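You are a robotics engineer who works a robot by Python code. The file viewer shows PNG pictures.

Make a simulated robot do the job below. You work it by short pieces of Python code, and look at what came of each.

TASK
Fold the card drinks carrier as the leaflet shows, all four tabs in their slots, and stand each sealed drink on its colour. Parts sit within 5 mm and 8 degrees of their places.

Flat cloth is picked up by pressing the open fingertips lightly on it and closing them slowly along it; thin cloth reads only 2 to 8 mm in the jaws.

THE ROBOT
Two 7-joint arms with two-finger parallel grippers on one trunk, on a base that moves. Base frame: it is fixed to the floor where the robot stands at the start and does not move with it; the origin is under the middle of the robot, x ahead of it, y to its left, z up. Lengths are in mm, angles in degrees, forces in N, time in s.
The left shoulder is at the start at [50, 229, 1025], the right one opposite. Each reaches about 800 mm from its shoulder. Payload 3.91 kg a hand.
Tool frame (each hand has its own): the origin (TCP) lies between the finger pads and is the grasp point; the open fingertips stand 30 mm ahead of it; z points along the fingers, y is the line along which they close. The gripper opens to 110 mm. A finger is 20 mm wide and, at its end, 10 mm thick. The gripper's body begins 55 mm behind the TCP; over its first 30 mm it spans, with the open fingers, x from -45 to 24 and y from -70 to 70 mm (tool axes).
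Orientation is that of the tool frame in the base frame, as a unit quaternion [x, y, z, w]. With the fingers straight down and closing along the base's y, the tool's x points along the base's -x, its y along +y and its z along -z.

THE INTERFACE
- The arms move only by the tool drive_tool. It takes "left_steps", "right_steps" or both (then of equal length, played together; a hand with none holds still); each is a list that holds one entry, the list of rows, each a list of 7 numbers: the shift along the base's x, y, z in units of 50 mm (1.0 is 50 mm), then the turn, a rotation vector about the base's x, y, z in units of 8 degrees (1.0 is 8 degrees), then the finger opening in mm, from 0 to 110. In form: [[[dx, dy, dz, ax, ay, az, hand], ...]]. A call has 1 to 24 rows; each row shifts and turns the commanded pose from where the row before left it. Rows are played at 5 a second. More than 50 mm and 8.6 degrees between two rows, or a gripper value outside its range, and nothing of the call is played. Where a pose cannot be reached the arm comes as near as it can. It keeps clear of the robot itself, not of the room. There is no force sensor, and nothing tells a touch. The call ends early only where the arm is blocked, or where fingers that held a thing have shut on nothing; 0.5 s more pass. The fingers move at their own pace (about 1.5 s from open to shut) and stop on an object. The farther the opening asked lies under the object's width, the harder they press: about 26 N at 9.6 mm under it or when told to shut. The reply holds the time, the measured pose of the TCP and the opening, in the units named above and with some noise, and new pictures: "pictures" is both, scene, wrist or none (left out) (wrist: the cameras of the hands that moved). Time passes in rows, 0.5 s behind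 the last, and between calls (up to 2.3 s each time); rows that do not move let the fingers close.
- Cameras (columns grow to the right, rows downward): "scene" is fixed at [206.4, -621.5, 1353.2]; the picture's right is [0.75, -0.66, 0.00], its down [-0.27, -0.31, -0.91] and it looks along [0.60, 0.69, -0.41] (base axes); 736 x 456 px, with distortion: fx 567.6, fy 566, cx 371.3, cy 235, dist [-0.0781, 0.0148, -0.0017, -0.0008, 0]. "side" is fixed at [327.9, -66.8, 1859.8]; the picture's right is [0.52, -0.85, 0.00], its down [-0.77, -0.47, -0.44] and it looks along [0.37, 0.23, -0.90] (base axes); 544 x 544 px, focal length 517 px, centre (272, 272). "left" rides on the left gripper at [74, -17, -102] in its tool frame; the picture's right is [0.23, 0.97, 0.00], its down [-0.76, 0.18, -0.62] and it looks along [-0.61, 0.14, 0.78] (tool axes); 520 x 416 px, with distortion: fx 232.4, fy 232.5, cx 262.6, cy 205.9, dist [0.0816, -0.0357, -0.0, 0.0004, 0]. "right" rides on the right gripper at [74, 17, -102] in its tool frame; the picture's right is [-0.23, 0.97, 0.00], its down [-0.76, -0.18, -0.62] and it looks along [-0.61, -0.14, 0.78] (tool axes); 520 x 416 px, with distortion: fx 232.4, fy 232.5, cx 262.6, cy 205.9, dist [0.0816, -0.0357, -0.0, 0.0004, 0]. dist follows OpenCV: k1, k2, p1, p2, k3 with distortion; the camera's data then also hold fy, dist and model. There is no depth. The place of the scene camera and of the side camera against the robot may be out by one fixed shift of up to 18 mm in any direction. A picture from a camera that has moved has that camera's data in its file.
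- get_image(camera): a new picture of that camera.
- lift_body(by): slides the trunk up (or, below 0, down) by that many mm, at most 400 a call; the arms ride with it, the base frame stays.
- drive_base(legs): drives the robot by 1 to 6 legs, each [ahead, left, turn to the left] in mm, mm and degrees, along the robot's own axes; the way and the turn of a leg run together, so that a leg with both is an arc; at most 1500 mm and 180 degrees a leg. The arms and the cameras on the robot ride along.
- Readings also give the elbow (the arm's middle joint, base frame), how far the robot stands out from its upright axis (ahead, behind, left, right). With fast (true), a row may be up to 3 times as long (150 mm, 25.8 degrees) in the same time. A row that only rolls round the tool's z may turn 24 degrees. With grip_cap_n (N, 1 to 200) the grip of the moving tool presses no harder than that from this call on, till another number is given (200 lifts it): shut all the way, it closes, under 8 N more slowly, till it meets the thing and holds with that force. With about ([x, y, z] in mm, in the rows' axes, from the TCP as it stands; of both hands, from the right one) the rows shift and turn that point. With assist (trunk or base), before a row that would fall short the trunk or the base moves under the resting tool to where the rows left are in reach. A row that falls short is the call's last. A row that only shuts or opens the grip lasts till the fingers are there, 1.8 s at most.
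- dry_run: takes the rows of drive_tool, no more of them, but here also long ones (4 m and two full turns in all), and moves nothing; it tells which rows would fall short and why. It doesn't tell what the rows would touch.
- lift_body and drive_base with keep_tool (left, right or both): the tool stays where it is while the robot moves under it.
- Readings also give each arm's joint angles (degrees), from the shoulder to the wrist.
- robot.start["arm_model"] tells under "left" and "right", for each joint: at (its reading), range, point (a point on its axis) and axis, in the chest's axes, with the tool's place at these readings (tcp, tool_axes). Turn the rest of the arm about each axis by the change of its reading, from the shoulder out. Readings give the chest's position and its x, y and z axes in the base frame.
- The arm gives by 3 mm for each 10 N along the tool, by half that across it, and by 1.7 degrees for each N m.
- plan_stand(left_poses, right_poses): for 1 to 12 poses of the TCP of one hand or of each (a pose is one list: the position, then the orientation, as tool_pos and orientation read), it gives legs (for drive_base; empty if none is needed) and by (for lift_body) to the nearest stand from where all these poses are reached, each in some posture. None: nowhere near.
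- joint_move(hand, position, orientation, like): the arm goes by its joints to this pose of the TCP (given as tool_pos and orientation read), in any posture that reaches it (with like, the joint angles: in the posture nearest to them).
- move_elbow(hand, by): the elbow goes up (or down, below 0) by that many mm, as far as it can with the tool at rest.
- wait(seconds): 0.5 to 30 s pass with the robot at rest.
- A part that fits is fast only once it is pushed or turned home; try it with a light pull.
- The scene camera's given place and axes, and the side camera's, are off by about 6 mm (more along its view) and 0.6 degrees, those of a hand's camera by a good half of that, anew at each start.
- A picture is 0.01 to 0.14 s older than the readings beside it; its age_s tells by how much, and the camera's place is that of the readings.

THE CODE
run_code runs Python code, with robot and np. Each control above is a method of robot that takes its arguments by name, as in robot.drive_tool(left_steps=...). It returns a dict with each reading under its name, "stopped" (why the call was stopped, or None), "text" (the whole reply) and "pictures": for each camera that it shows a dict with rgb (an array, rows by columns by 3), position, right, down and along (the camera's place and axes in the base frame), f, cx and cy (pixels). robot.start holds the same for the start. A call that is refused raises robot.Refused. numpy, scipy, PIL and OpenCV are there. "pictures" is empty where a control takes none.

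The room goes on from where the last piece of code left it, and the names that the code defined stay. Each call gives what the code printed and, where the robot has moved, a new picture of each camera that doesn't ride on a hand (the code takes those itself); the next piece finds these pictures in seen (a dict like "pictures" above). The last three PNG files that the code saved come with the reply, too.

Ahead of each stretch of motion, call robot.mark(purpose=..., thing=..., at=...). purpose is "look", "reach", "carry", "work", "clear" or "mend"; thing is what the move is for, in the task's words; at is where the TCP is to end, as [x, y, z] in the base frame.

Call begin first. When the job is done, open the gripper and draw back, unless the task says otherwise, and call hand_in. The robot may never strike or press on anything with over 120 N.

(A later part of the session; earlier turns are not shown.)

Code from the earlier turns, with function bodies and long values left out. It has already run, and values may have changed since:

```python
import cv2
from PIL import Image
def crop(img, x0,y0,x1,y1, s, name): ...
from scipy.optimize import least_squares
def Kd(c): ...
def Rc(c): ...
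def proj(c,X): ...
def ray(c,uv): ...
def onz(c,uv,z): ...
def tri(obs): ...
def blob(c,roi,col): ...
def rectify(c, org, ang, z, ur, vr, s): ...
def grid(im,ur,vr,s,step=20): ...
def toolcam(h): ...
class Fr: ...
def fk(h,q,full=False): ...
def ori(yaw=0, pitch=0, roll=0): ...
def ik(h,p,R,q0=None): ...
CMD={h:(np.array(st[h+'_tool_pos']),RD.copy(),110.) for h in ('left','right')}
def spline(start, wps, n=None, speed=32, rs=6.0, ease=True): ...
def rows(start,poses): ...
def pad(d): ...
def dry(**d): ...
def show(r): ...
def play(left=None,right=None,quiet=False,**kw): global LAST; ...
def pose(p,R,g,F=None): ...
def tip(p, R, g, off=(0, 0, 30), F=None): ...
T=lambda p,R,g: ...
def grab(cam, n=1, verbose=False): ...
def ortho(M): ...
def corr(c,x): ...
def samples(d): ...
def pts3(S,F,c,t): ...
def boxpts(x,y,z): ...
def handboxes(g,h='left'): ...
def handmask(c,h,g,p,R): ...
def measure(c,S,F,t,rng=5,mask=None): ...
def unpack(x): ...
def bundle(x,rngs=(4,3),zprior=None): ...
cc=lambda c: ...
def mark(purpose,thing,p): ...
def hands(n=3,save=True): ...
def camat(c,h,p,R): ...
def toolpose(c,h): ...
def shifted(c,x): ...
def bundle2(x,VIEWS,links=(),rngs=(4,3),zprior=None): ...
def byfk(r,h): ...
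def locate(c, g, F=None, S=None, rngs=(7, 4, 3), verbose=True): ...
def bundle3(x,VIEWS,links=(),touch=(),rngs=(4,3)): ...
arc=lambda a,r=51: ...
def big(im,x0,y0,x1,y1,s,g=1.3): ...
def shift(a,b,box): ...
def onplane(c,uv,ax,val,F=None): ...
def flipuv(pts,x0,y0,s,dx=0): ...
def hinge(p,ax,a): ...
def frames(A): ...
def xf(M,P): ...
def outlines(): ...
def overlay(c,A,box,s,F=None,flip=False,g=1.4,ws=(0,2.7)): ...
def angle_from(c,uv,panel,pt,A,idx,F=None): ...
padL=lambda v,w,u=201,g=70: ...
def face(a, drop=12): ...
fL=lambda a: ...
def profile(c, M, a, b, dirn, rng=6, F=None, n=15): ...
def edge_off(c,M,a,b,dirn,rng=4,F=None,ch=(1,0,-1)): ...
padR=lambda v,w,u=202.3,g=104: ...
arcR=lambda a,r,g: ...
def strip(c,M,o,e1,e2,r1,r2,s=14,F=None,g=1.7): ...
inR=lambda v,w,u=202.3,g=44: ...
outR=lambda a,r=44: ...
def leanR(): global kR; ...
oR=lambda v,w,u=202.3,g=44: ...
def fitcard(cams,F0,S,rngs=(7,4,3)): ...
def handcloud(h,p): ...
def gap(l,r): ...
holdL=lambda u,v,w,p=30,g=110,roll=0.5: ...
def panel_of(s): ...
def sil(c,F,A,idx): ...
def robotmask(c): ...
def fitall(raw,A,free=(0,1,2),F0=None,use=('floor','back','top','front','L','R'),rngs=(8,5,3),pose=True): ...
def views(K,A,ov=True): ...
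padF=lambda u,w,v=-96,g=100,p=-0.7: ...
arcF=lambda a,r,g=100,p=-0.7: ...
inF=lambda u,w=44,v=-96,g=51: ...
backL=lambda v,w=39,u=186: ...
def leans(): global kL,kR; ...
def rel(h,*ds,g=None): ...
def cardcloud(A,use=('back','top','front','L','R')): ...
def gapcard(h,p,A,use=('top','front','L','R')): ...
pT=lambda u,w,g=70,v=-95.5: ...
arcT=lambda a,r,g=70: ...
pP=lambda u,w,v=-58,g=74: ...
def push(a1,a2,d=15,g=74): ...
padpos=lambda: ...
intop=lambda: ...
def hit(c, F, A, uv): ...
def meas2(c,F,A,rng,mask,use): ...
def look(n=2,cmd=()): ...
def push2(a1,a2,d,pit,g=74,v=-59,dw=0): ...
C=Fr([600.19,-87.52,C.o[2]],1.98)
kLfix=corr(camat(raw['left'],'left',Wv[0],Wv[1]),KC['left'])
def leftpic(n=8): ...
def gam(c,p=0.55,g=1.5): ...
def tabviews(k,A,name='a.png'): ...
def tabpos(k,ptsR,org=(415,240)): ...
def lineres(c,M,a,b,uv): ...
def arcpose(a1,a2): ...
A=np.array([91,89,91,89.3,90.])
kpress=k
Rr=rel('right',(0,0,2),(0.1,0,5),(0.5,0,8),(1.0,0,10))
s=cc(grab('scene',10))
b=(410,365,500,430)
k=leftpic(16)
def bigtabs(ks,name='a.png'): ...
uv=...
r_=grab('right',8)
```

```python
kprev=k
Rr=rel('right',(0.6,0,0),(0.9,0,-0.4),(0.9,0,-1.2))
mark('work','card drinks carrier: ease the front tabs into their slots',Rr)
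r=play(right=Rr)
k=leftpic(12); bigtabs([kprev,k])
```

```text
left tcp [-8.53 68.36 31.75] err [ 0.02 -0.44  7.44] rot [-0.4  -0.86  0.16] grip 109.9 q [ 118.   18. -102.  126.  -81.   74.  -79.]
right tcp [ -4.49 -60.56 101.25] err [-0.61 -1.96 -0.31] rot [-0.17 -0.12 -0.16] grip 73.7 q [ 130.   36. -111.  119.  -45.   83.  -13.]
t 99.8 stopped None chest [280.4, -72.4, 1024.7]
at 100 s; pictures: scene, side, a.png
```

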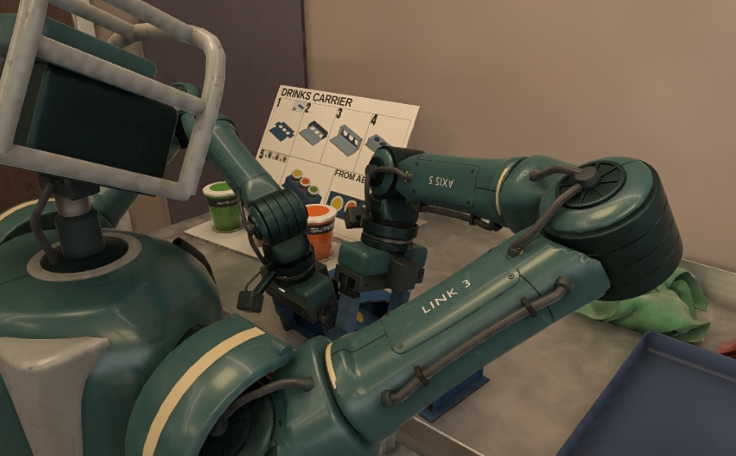

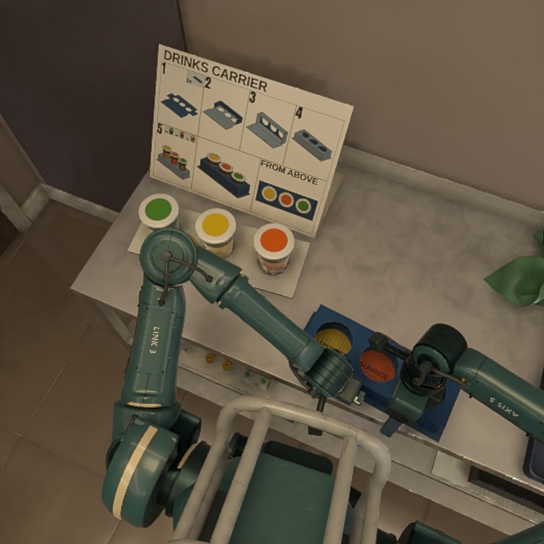

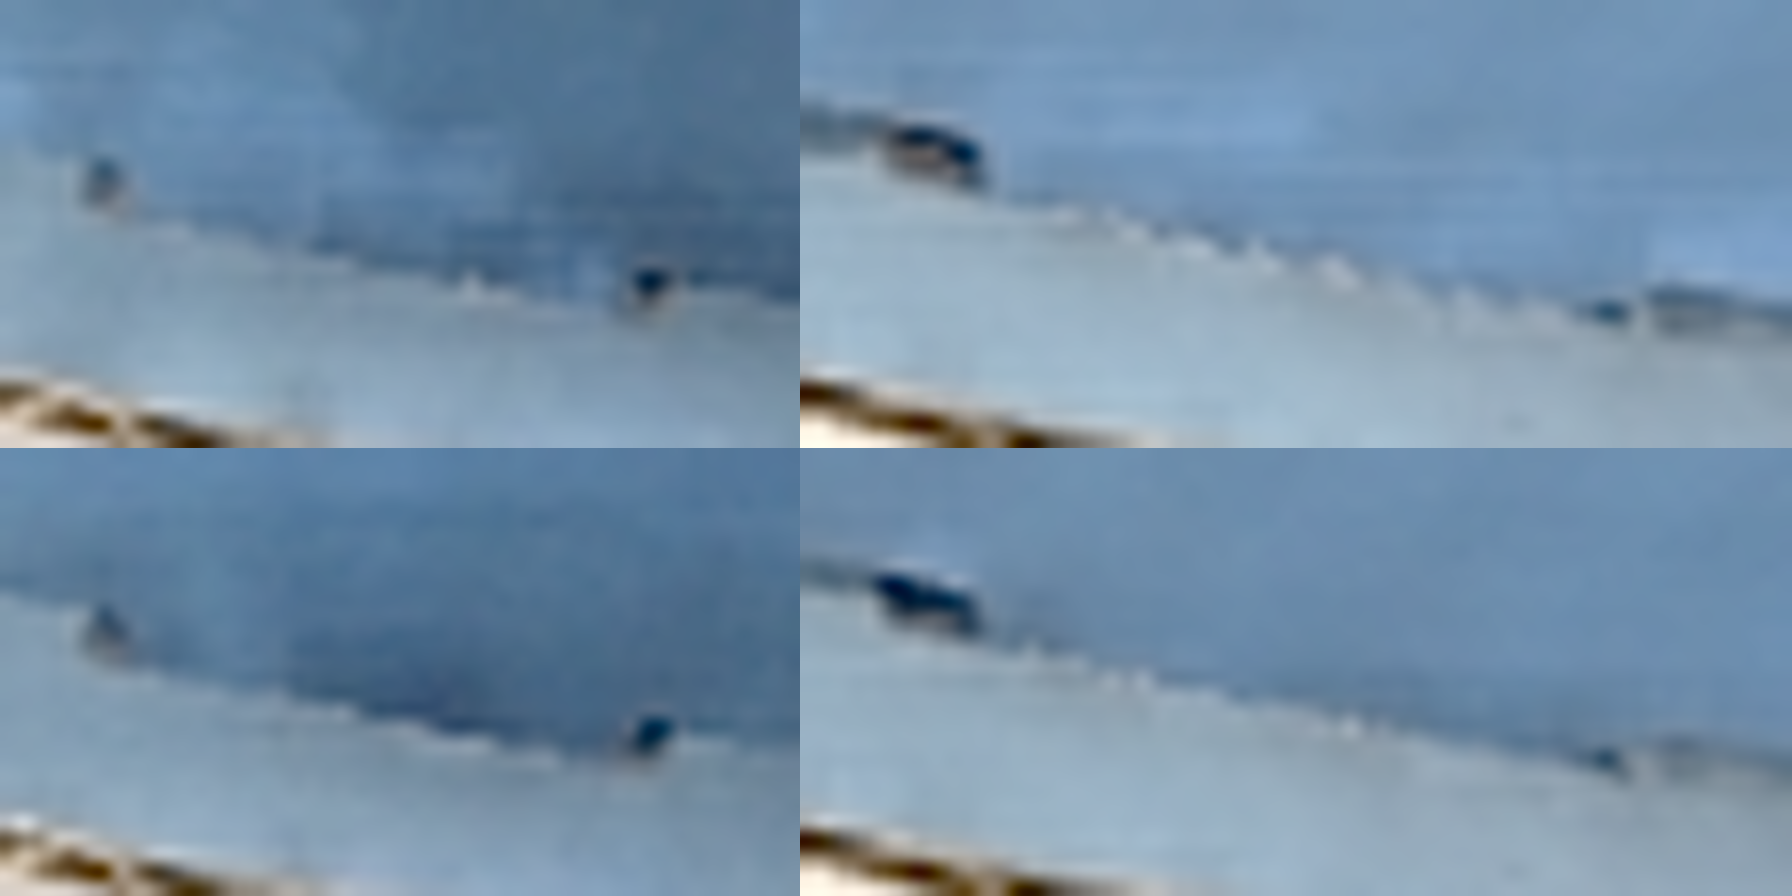

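```python
kprev=k
Rr=rel('right',(0.2,0,-1.0),(0.2,0,-2.2),(-0.1,0,-3.6),(-0.4,0,-5.0))
mark('work','card drinks carrier: press the tabs into their slots',Rr)
r=play(right=Rr)
k=leftpic(12); bigtabs([kprev,k])
s=cc(grab('scene',10))
b=(410,365,500,430)
Image.fromarray(np.hstack([big(gam(s)['rgb'],*b,9,1.2),overlay(gam(s),A,b,9,g=1.2)])).save('b.png')
```

```text
left tcp [-8.53 68.36 31.75] err [ 0.02 -0.44  7.44] rot [-0.4  -0.86  0.16] grip 109.9 q [ 118.   18. -103.  126.  -81.   74.  -79.]
right tcp [ -5.   -60.94  99.85] err [-0.72 -2.35  3.29] rot [-0.17 -0.62 -0.08] grip 73.2 q [ 130.   36. -111.  119.  -46.   83.  -13.]
t 100.8 stopped None chest [280.1, -72.3, 1024.8]
at 101 s; pictures: scene, side, a.png, b.png
```

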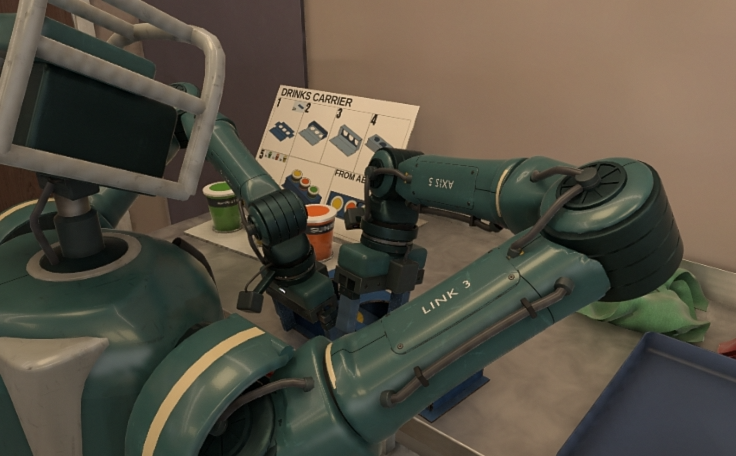

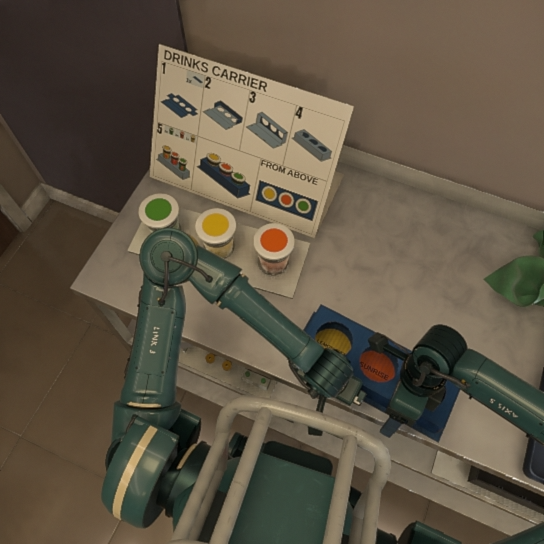

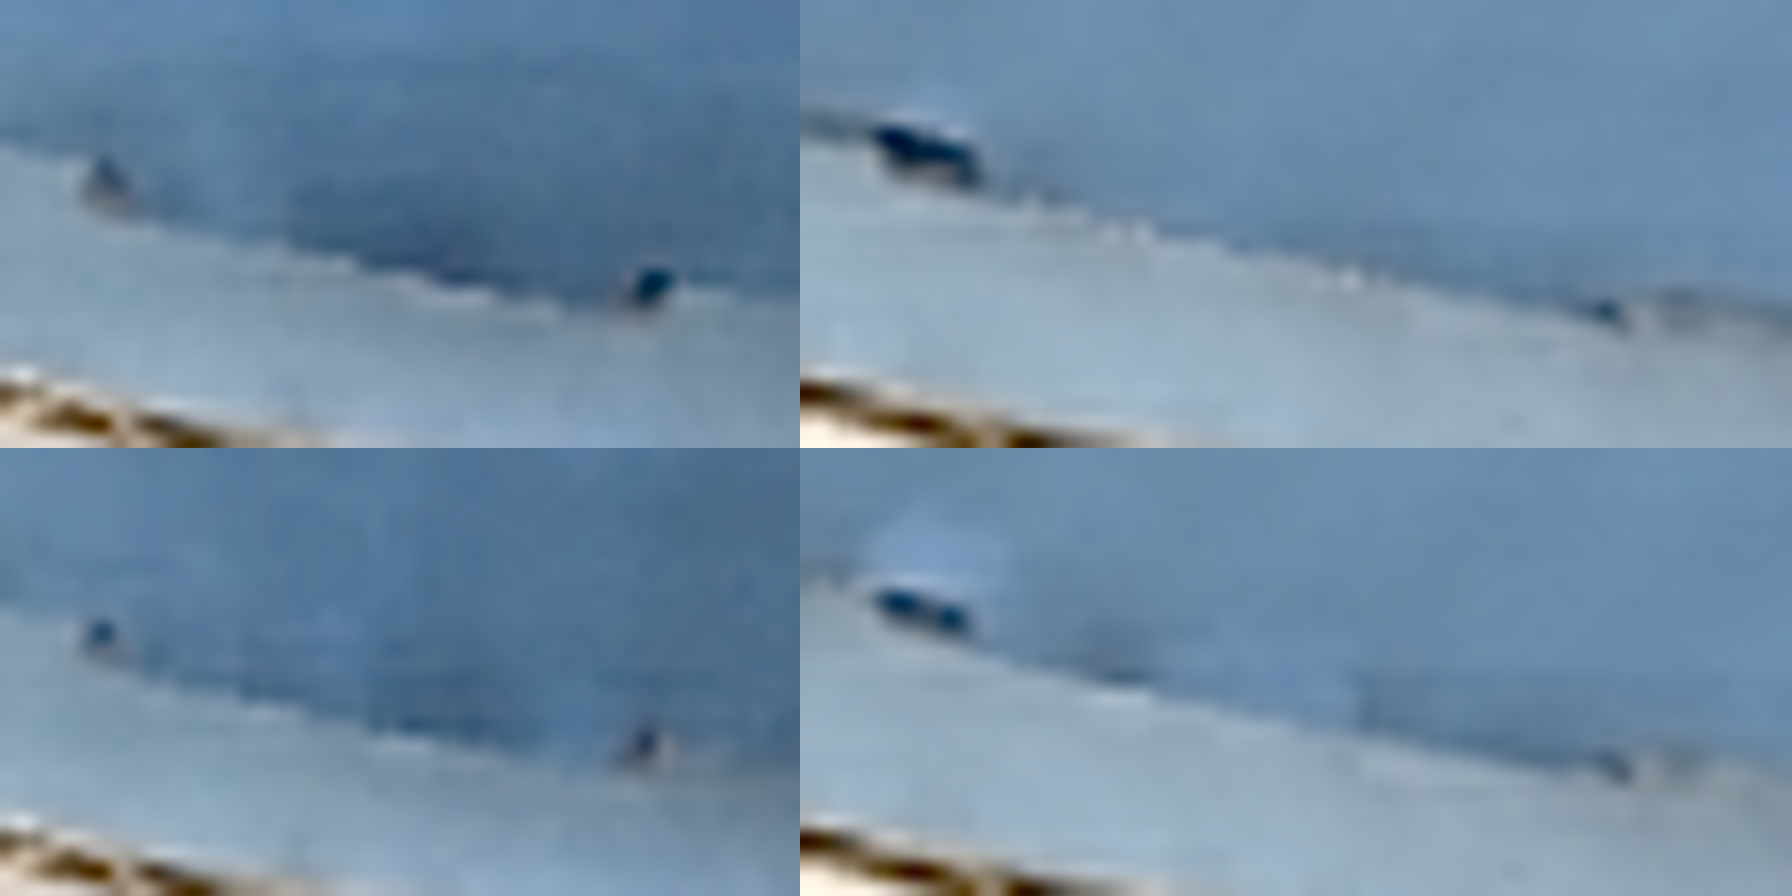

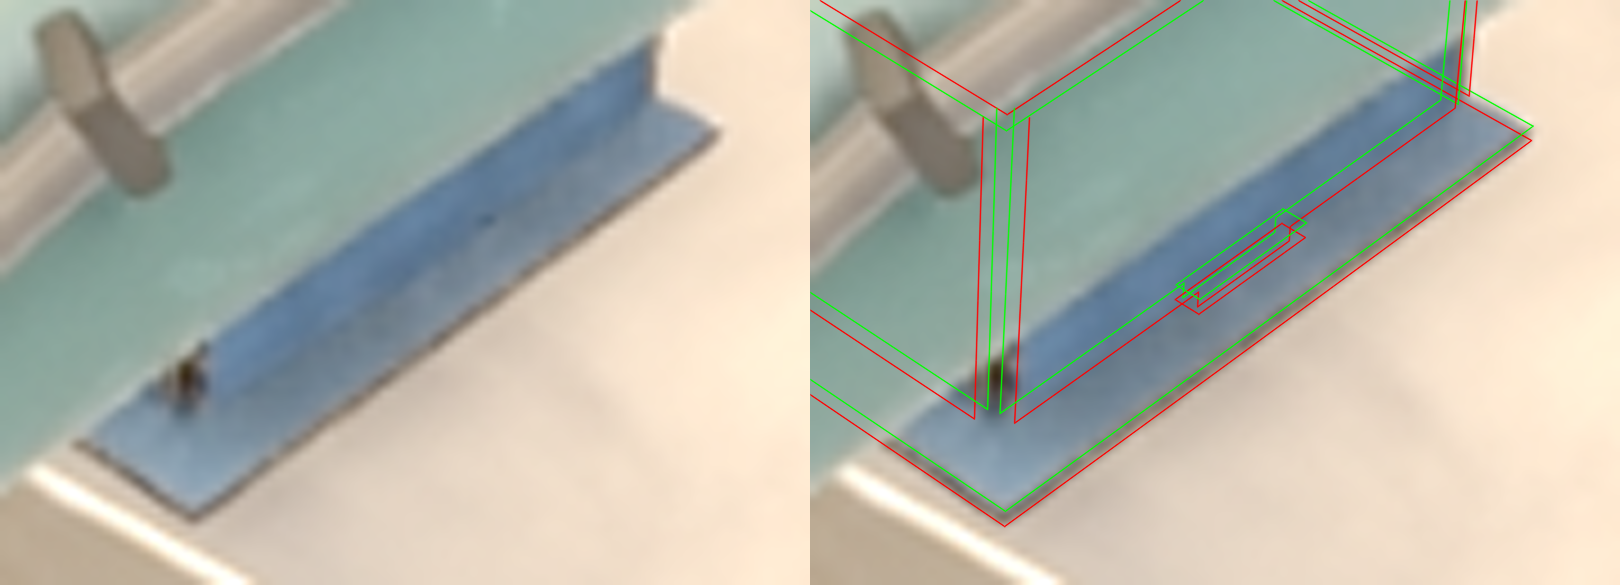

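```python
kpress2=k
raw=look(8); K={n:cc(raw[n]) for n in raw}
A=np.array([90,88.7,90,89.3,90.])
Image.fromarray(overlay(gam(K['right']),A,(0,150,330,416),4,flip=True,g=1.0)).save('a.png')
b=(290,295,480,450)
Image.fromarray(overlay(gam(K['side']),A,b,7,g=1.0)).save('b.png')
d=(kpress2['rgb']-kpress['rgb'])[::-1,::-1]
Image.fromarray(big(128+6*d,100,100,520,320,4,1.0)).save('c.png')
```

```text
at 101 s; pictures: a.png, b.png, c.png
```

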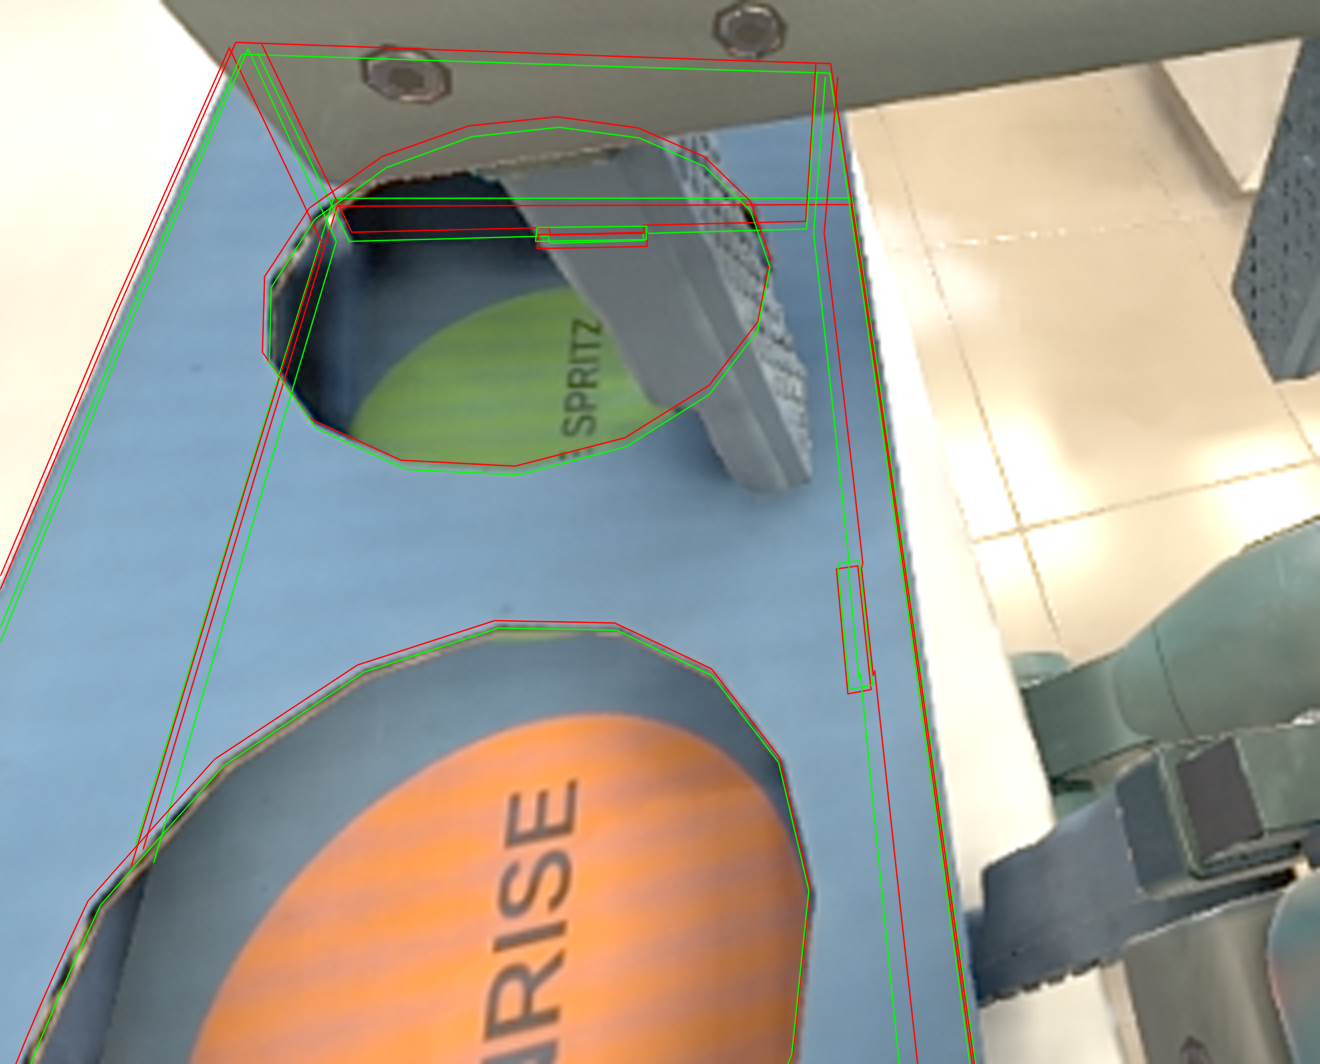

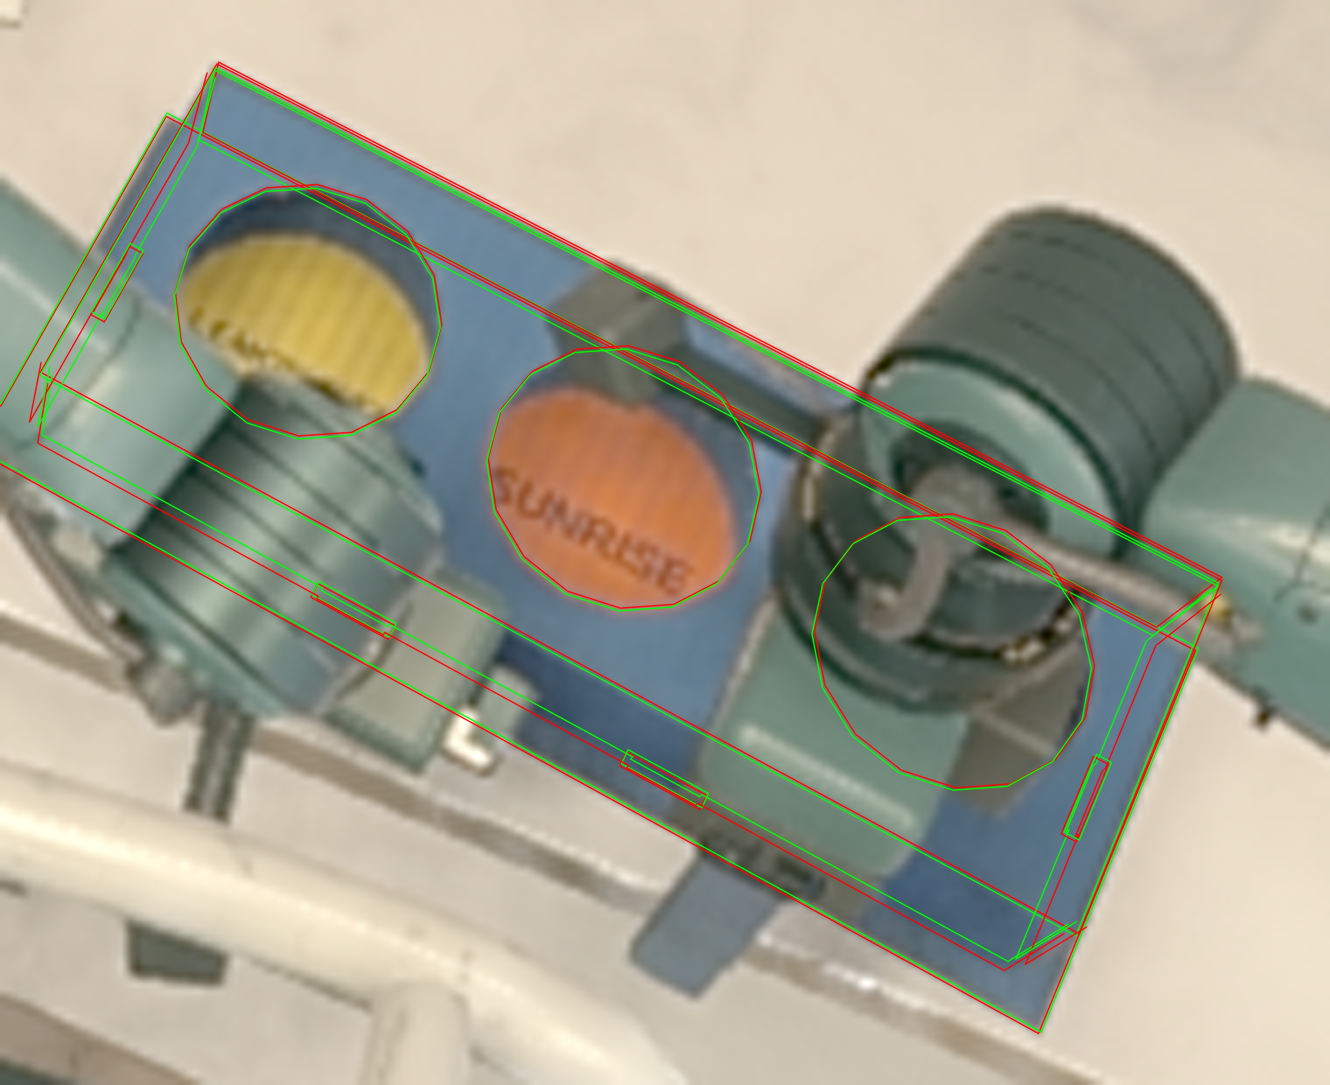

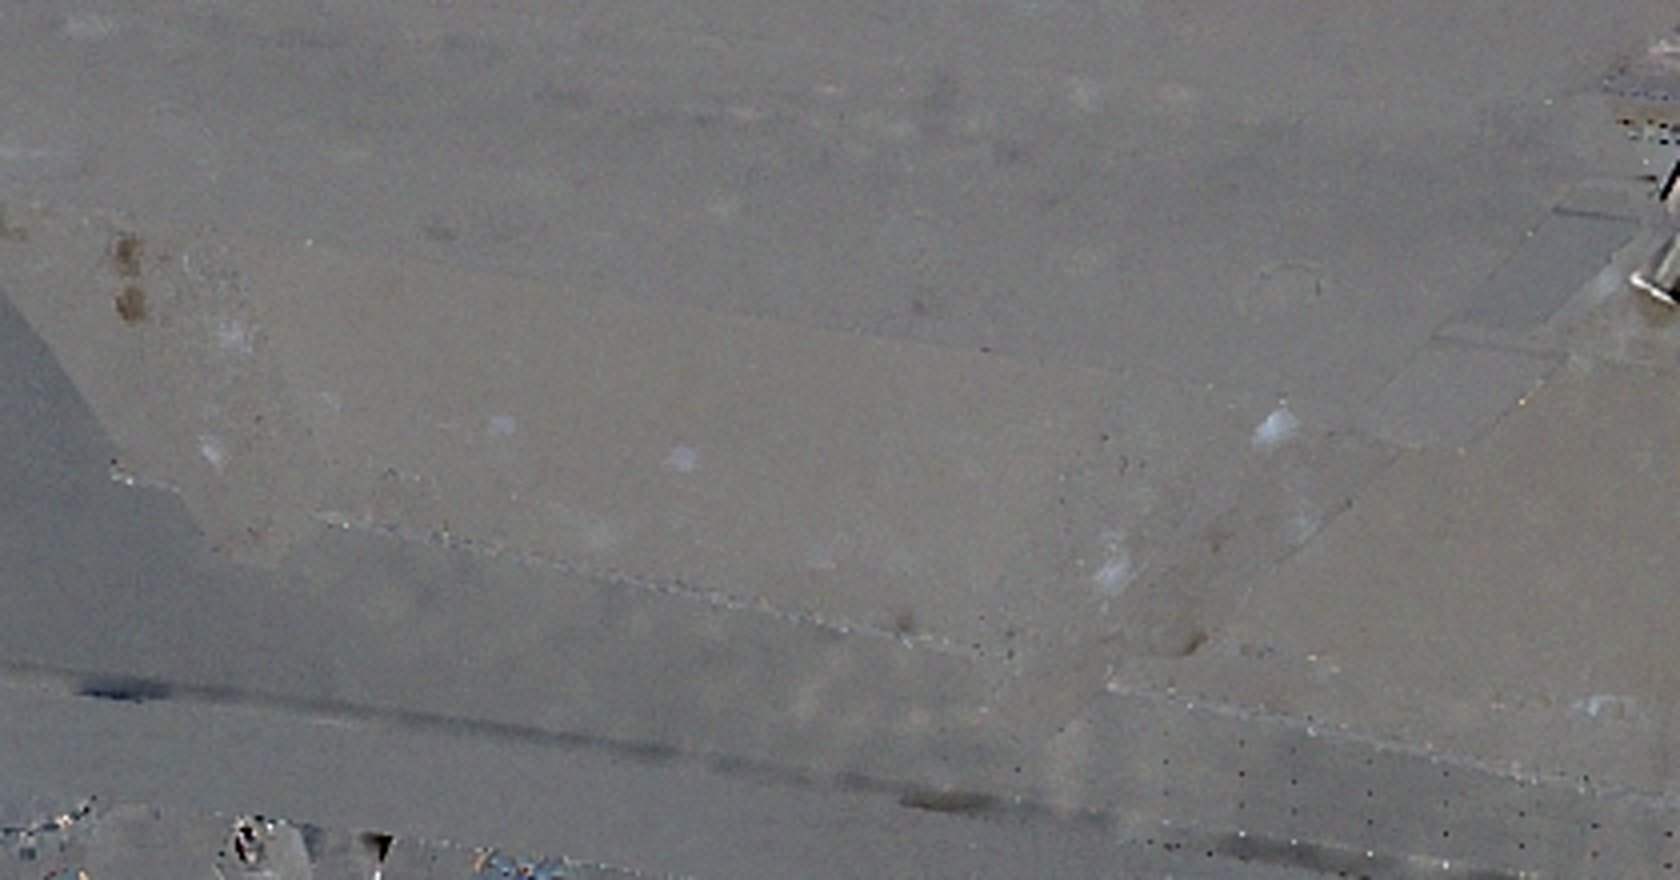

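```python
def bt(ks,name,up=0):
    rows_=[]
    for kk in ks:
        im=gam(kk)['rgb'][::-1,::-1]
        rows_.append(np.hstack([cv2.resize(np.clip(im[222-up:250,268:318]*1.6,0,255).astype(np.uint8),None,fx=14,fy=14,interpolation=cv2.INTER_NEAREST),cv2.resize(np.clip(im[256-up:284,424:486]*1.3,0,255).astype(np.uint8),None,fx=14,fy=14,interpolation=cv2.INTER_NEAREST)]))
    Image.fromarray(np.vstack(rows_)).save(name)
bt([kLfix,kprev,kpress2],'a.png',up=6)
Image.fromarray(big(gam(kpress2)['rgb'][::-1,::-1],110,140,520,310,4,1.4)).save('b.png')
```

```text
at 101 s; pictures: a.png, b.png
```

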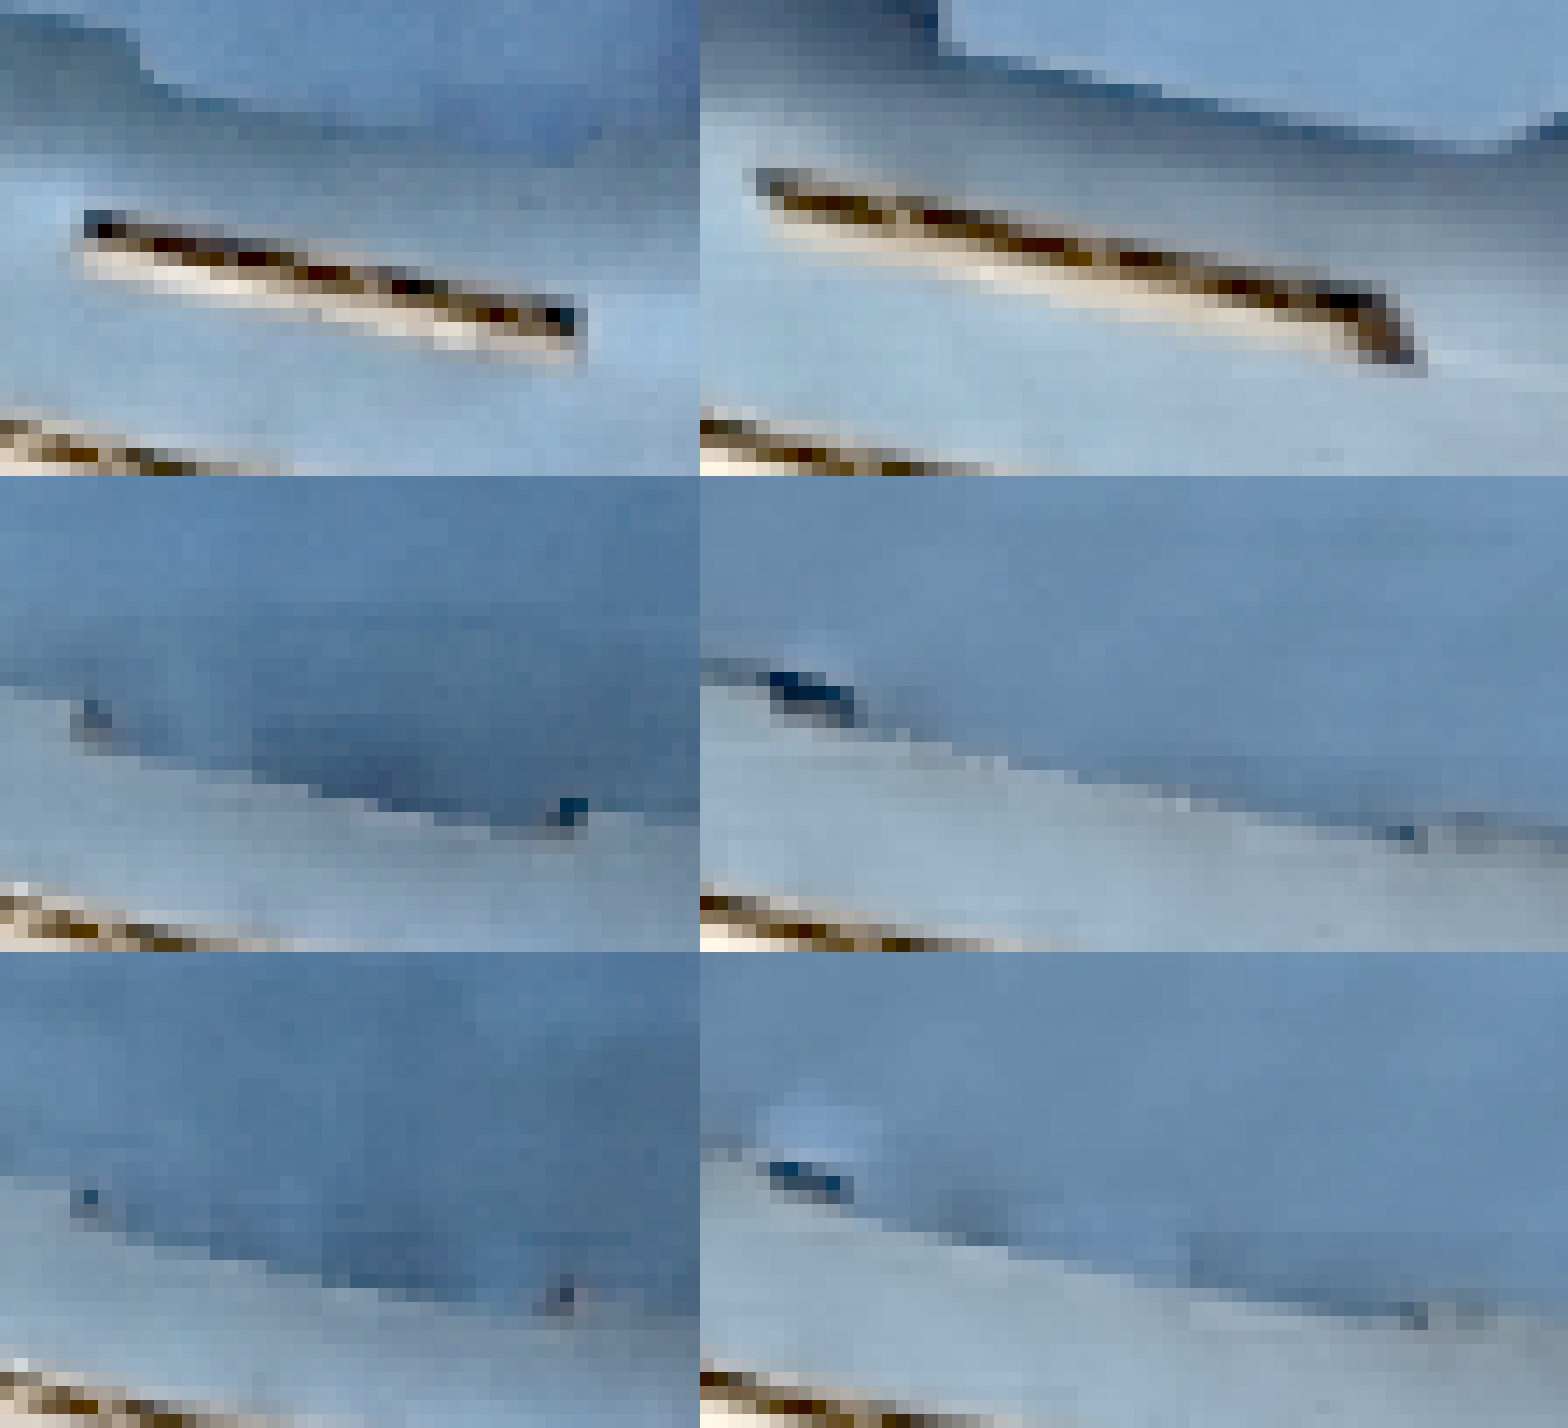

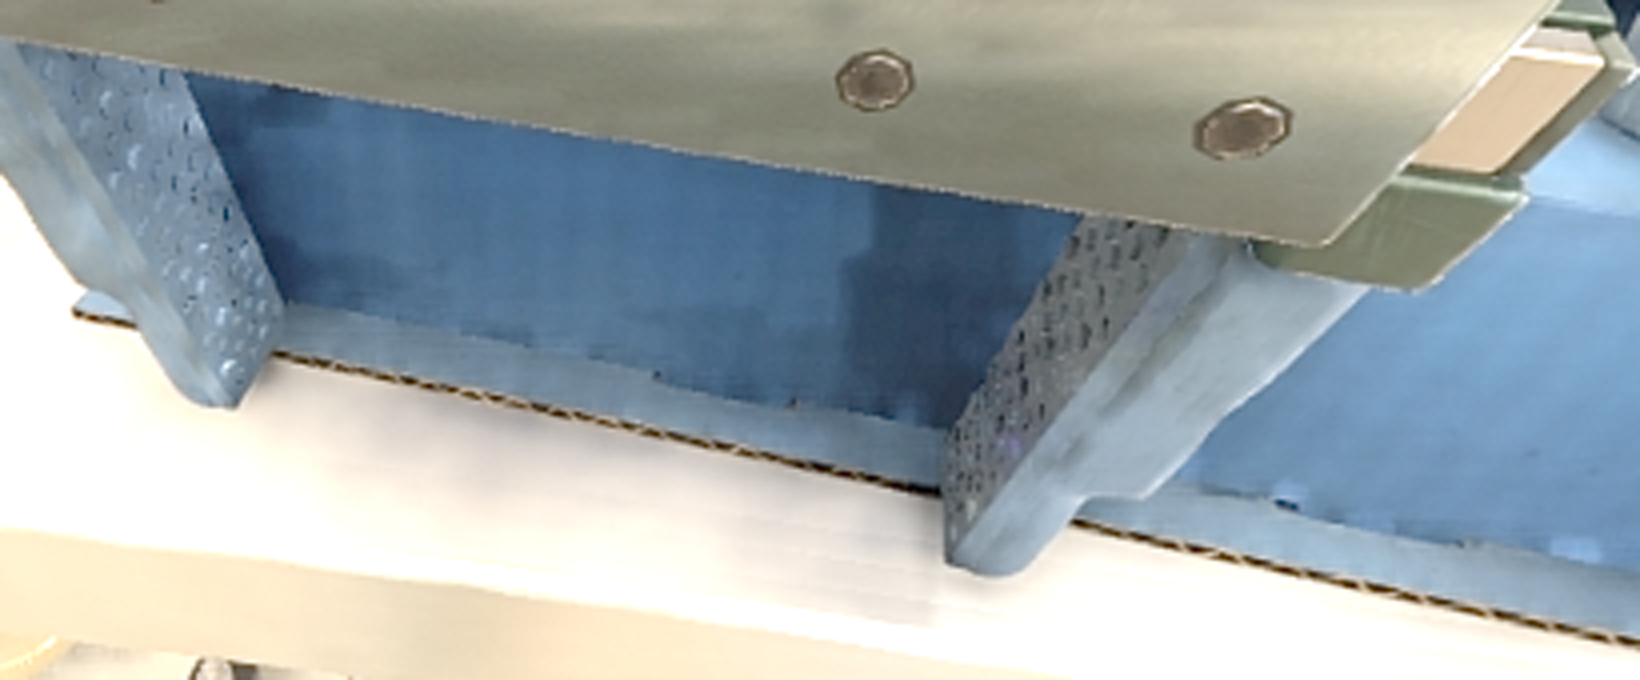

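```python
def px(u,v,w,side):
    uv=np.array([519,415])-proj(kLfix,C.w([[u,v,w]]))[0]
    return (uv+.5-([424,250] if side=='R' else [268,216]))*14+([700,0] if side=='R' else [0,0])
def f(x):
    u,w,he,hr,dv,L=x
    return np.r_[px(u,-47.3+he+dv,w-L,'R')-[938,58],px(u,-47.3-he+dv,w-L,'R')-[1490,160],px(u,-47.3+hr+dv,w,'R')-[938,5],(px(u,-47.3-hr+dv,w,'R')-[1572,115])*.5,
                 px(u,47.3+hr+dv,w,'L')-[128,28],px(u,47.3+he+dv,w-L,'L')-[163,92],(px(u,47.3-he+dv,w-L,'L')-[572,168])*.5]
s=least_squares(f,[13,15,9.9,11.2,0,2.7]); print(s.x,s.fun)
u,w,he,hr,dv,L=s.x
for uu,ww in [(9.0,5.9),(9.4,5.35),(9.9,4.7),(10.35,4.1),(11.2,2.95)]:
    print(uu,ww,[np.round(q).tolist() for q in (px(uu,-47.3+hr+dv,ww,'R')+[0,952],px(uu,-47.3+he+dv,ww-L,'R')+[0,952],px(uu,-47.3-he+dv,ww-L,'R')+[0,952],px(uu,-47.3-hr+dv,ww,'R')+[0,952])])
print('slot',[np.round(px(a,b,2.7,'R')).tolist() for a,b in [(9.4,-35.4),(9.4,-59.2),(13.9,-35.4),(13.9,-59.2)]],[np.round(px(a,-b,2.7,'L')).tolist() for a,b in [(9.4,-35.4),(9.4,-59.2),(13.9,-35.4),(13.9,-59.2)]])
# top front edge at the far right of the left picture
A=np.array([90,88.7,90,89.3,90.])
b=(470,160,520,215)
Image.fromarray(np.hstack([big(gam(kpress)['rgb'][::-1,::-1],*b,12,1.3),big(gam(kpress2)['rgb'][::-1,::-1],*b,12,1.3),overlay(gam(kpress2),A,b,12,flip=True,g=1.3)])).save('a.png')
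```

```text
[13.15 15.32  9.76 11.33 -0.17  3.09] [ 2.18 -3.43 -3.91  0.24  0.77 -6.77  5.15  2.94  2.84  9.17 -5.8  -0.64  2.08  2.07]
9.0 5.9 [[849.0, 1171.0], [852.0, 1223.0], [1384.0, 1333.0], [1476.0, 1298.0]]
9.4 5.35 [[839.0, 1171.0], [842.0, 1223.0], [1371.0, 1332.0], [1463.0, 1298.0]]
9.9 4.7 [[827.0, 1171.0], [830.0, 1223.0], [1356.0, 1331.0], [1447.0, 1297.0]]
10.35 4.1 [[816.0, 1171.0], [819.0, 1222.0], [1342.0, 1330.0], [1432.0, 1296.0]]
11.2 2.95 [[795.0, 1171.0], [798.0, 1222.0], [1316.0, 1329.0], [1405.0, 1295.0]]
slot [[786.0, 253.0], [1432.0, 385.0], [753.0, 168.0], [1383.0, 296.0]] [[576.0, 378.0], [78.0, 277.0], [582.0, 309.0], [94.0, 212.0]]
at 101 s; pictures: a.png
```

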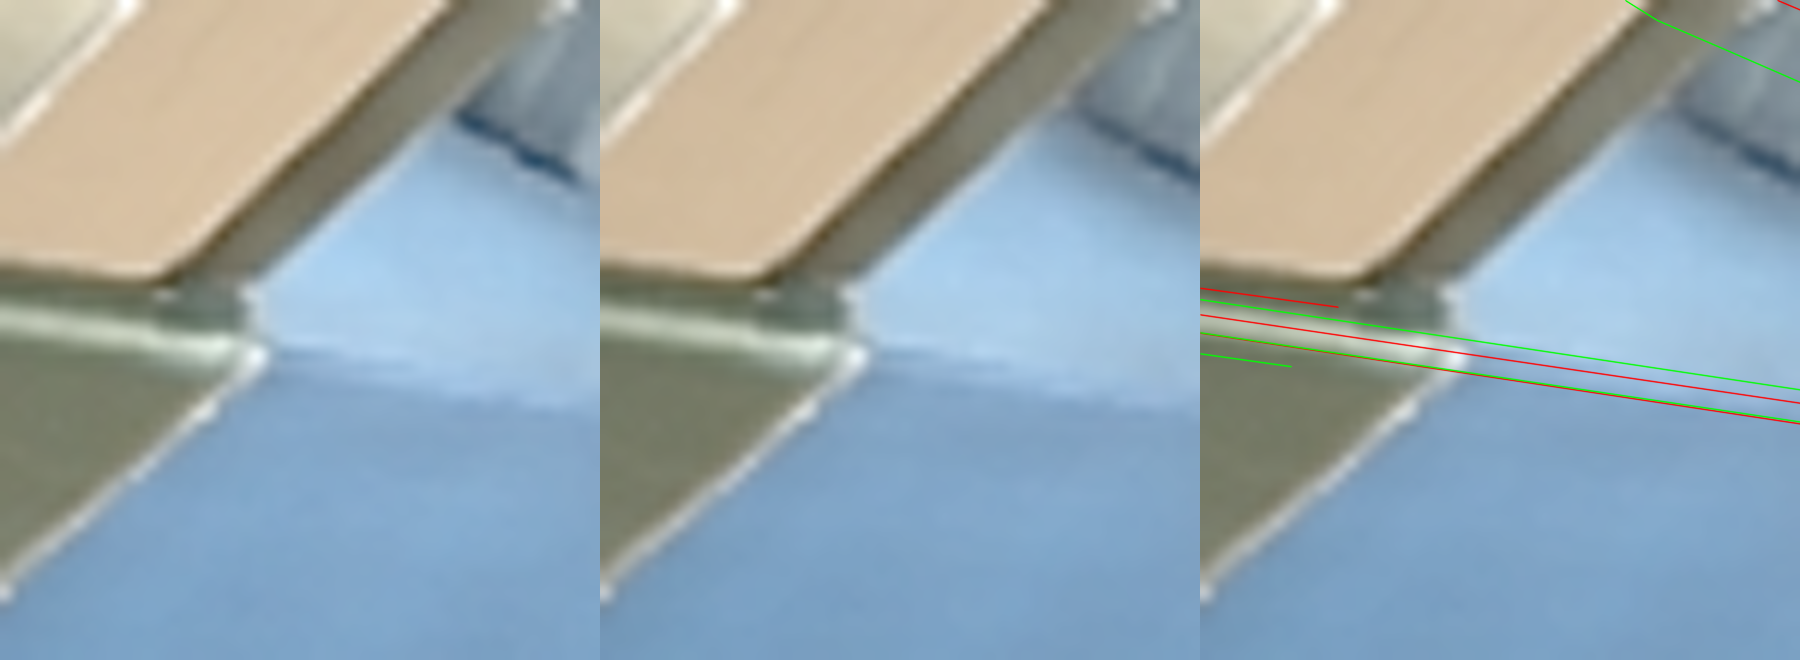

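```python
Rr=rel('right',(0.2,0,3),(0.7,0,5.6),(1.6,0,6.3),(1.8,0,6.2))
mark('mend','card drinks carrier: lift the front tabs off the slot edge',Rr)
r=play(right=Rr)
k3=leftpic(12); bt([kpress2,k3],'a.png',up=6)
s=cc(grab('scene',10))
b=(410,365,500,430); b2=(470,160,520,215)
Image.fromarray(np.hstack([big(gam(s)['rgb'],*b,9,1.2),overlay(gam(s),A,b,9,g=1.2)])).save('b.png')
Image.fromarray(np.hstack([big(gam(q)['rgb'][::-1,::-1],*b2,12,1.3) for q in (kprev,kpress2,k3)])).save('c.png')
```

```text
left tcp [-8.53 68.36 31.75] err [ 0.02 -0.44  7.44] rot [-0.4  -0.86  0.16] grip 109.9 q [ 118.   18. -102.  126.  -81.   74.  -79.]
right tcp [ -3.69 -60.79 102.15] err [-1.21 -2.19 -0.61] rot [-0.15 -0.12 -0.  ] grip 73.5 q [ 130.   36. -111.  118.  -45.   83.  -14.]
t 101.9 stopped None chest [280.3, -72.4, 1024.7]
at 102 s; pictures: scene, side, a.png, b.png, c.png
```

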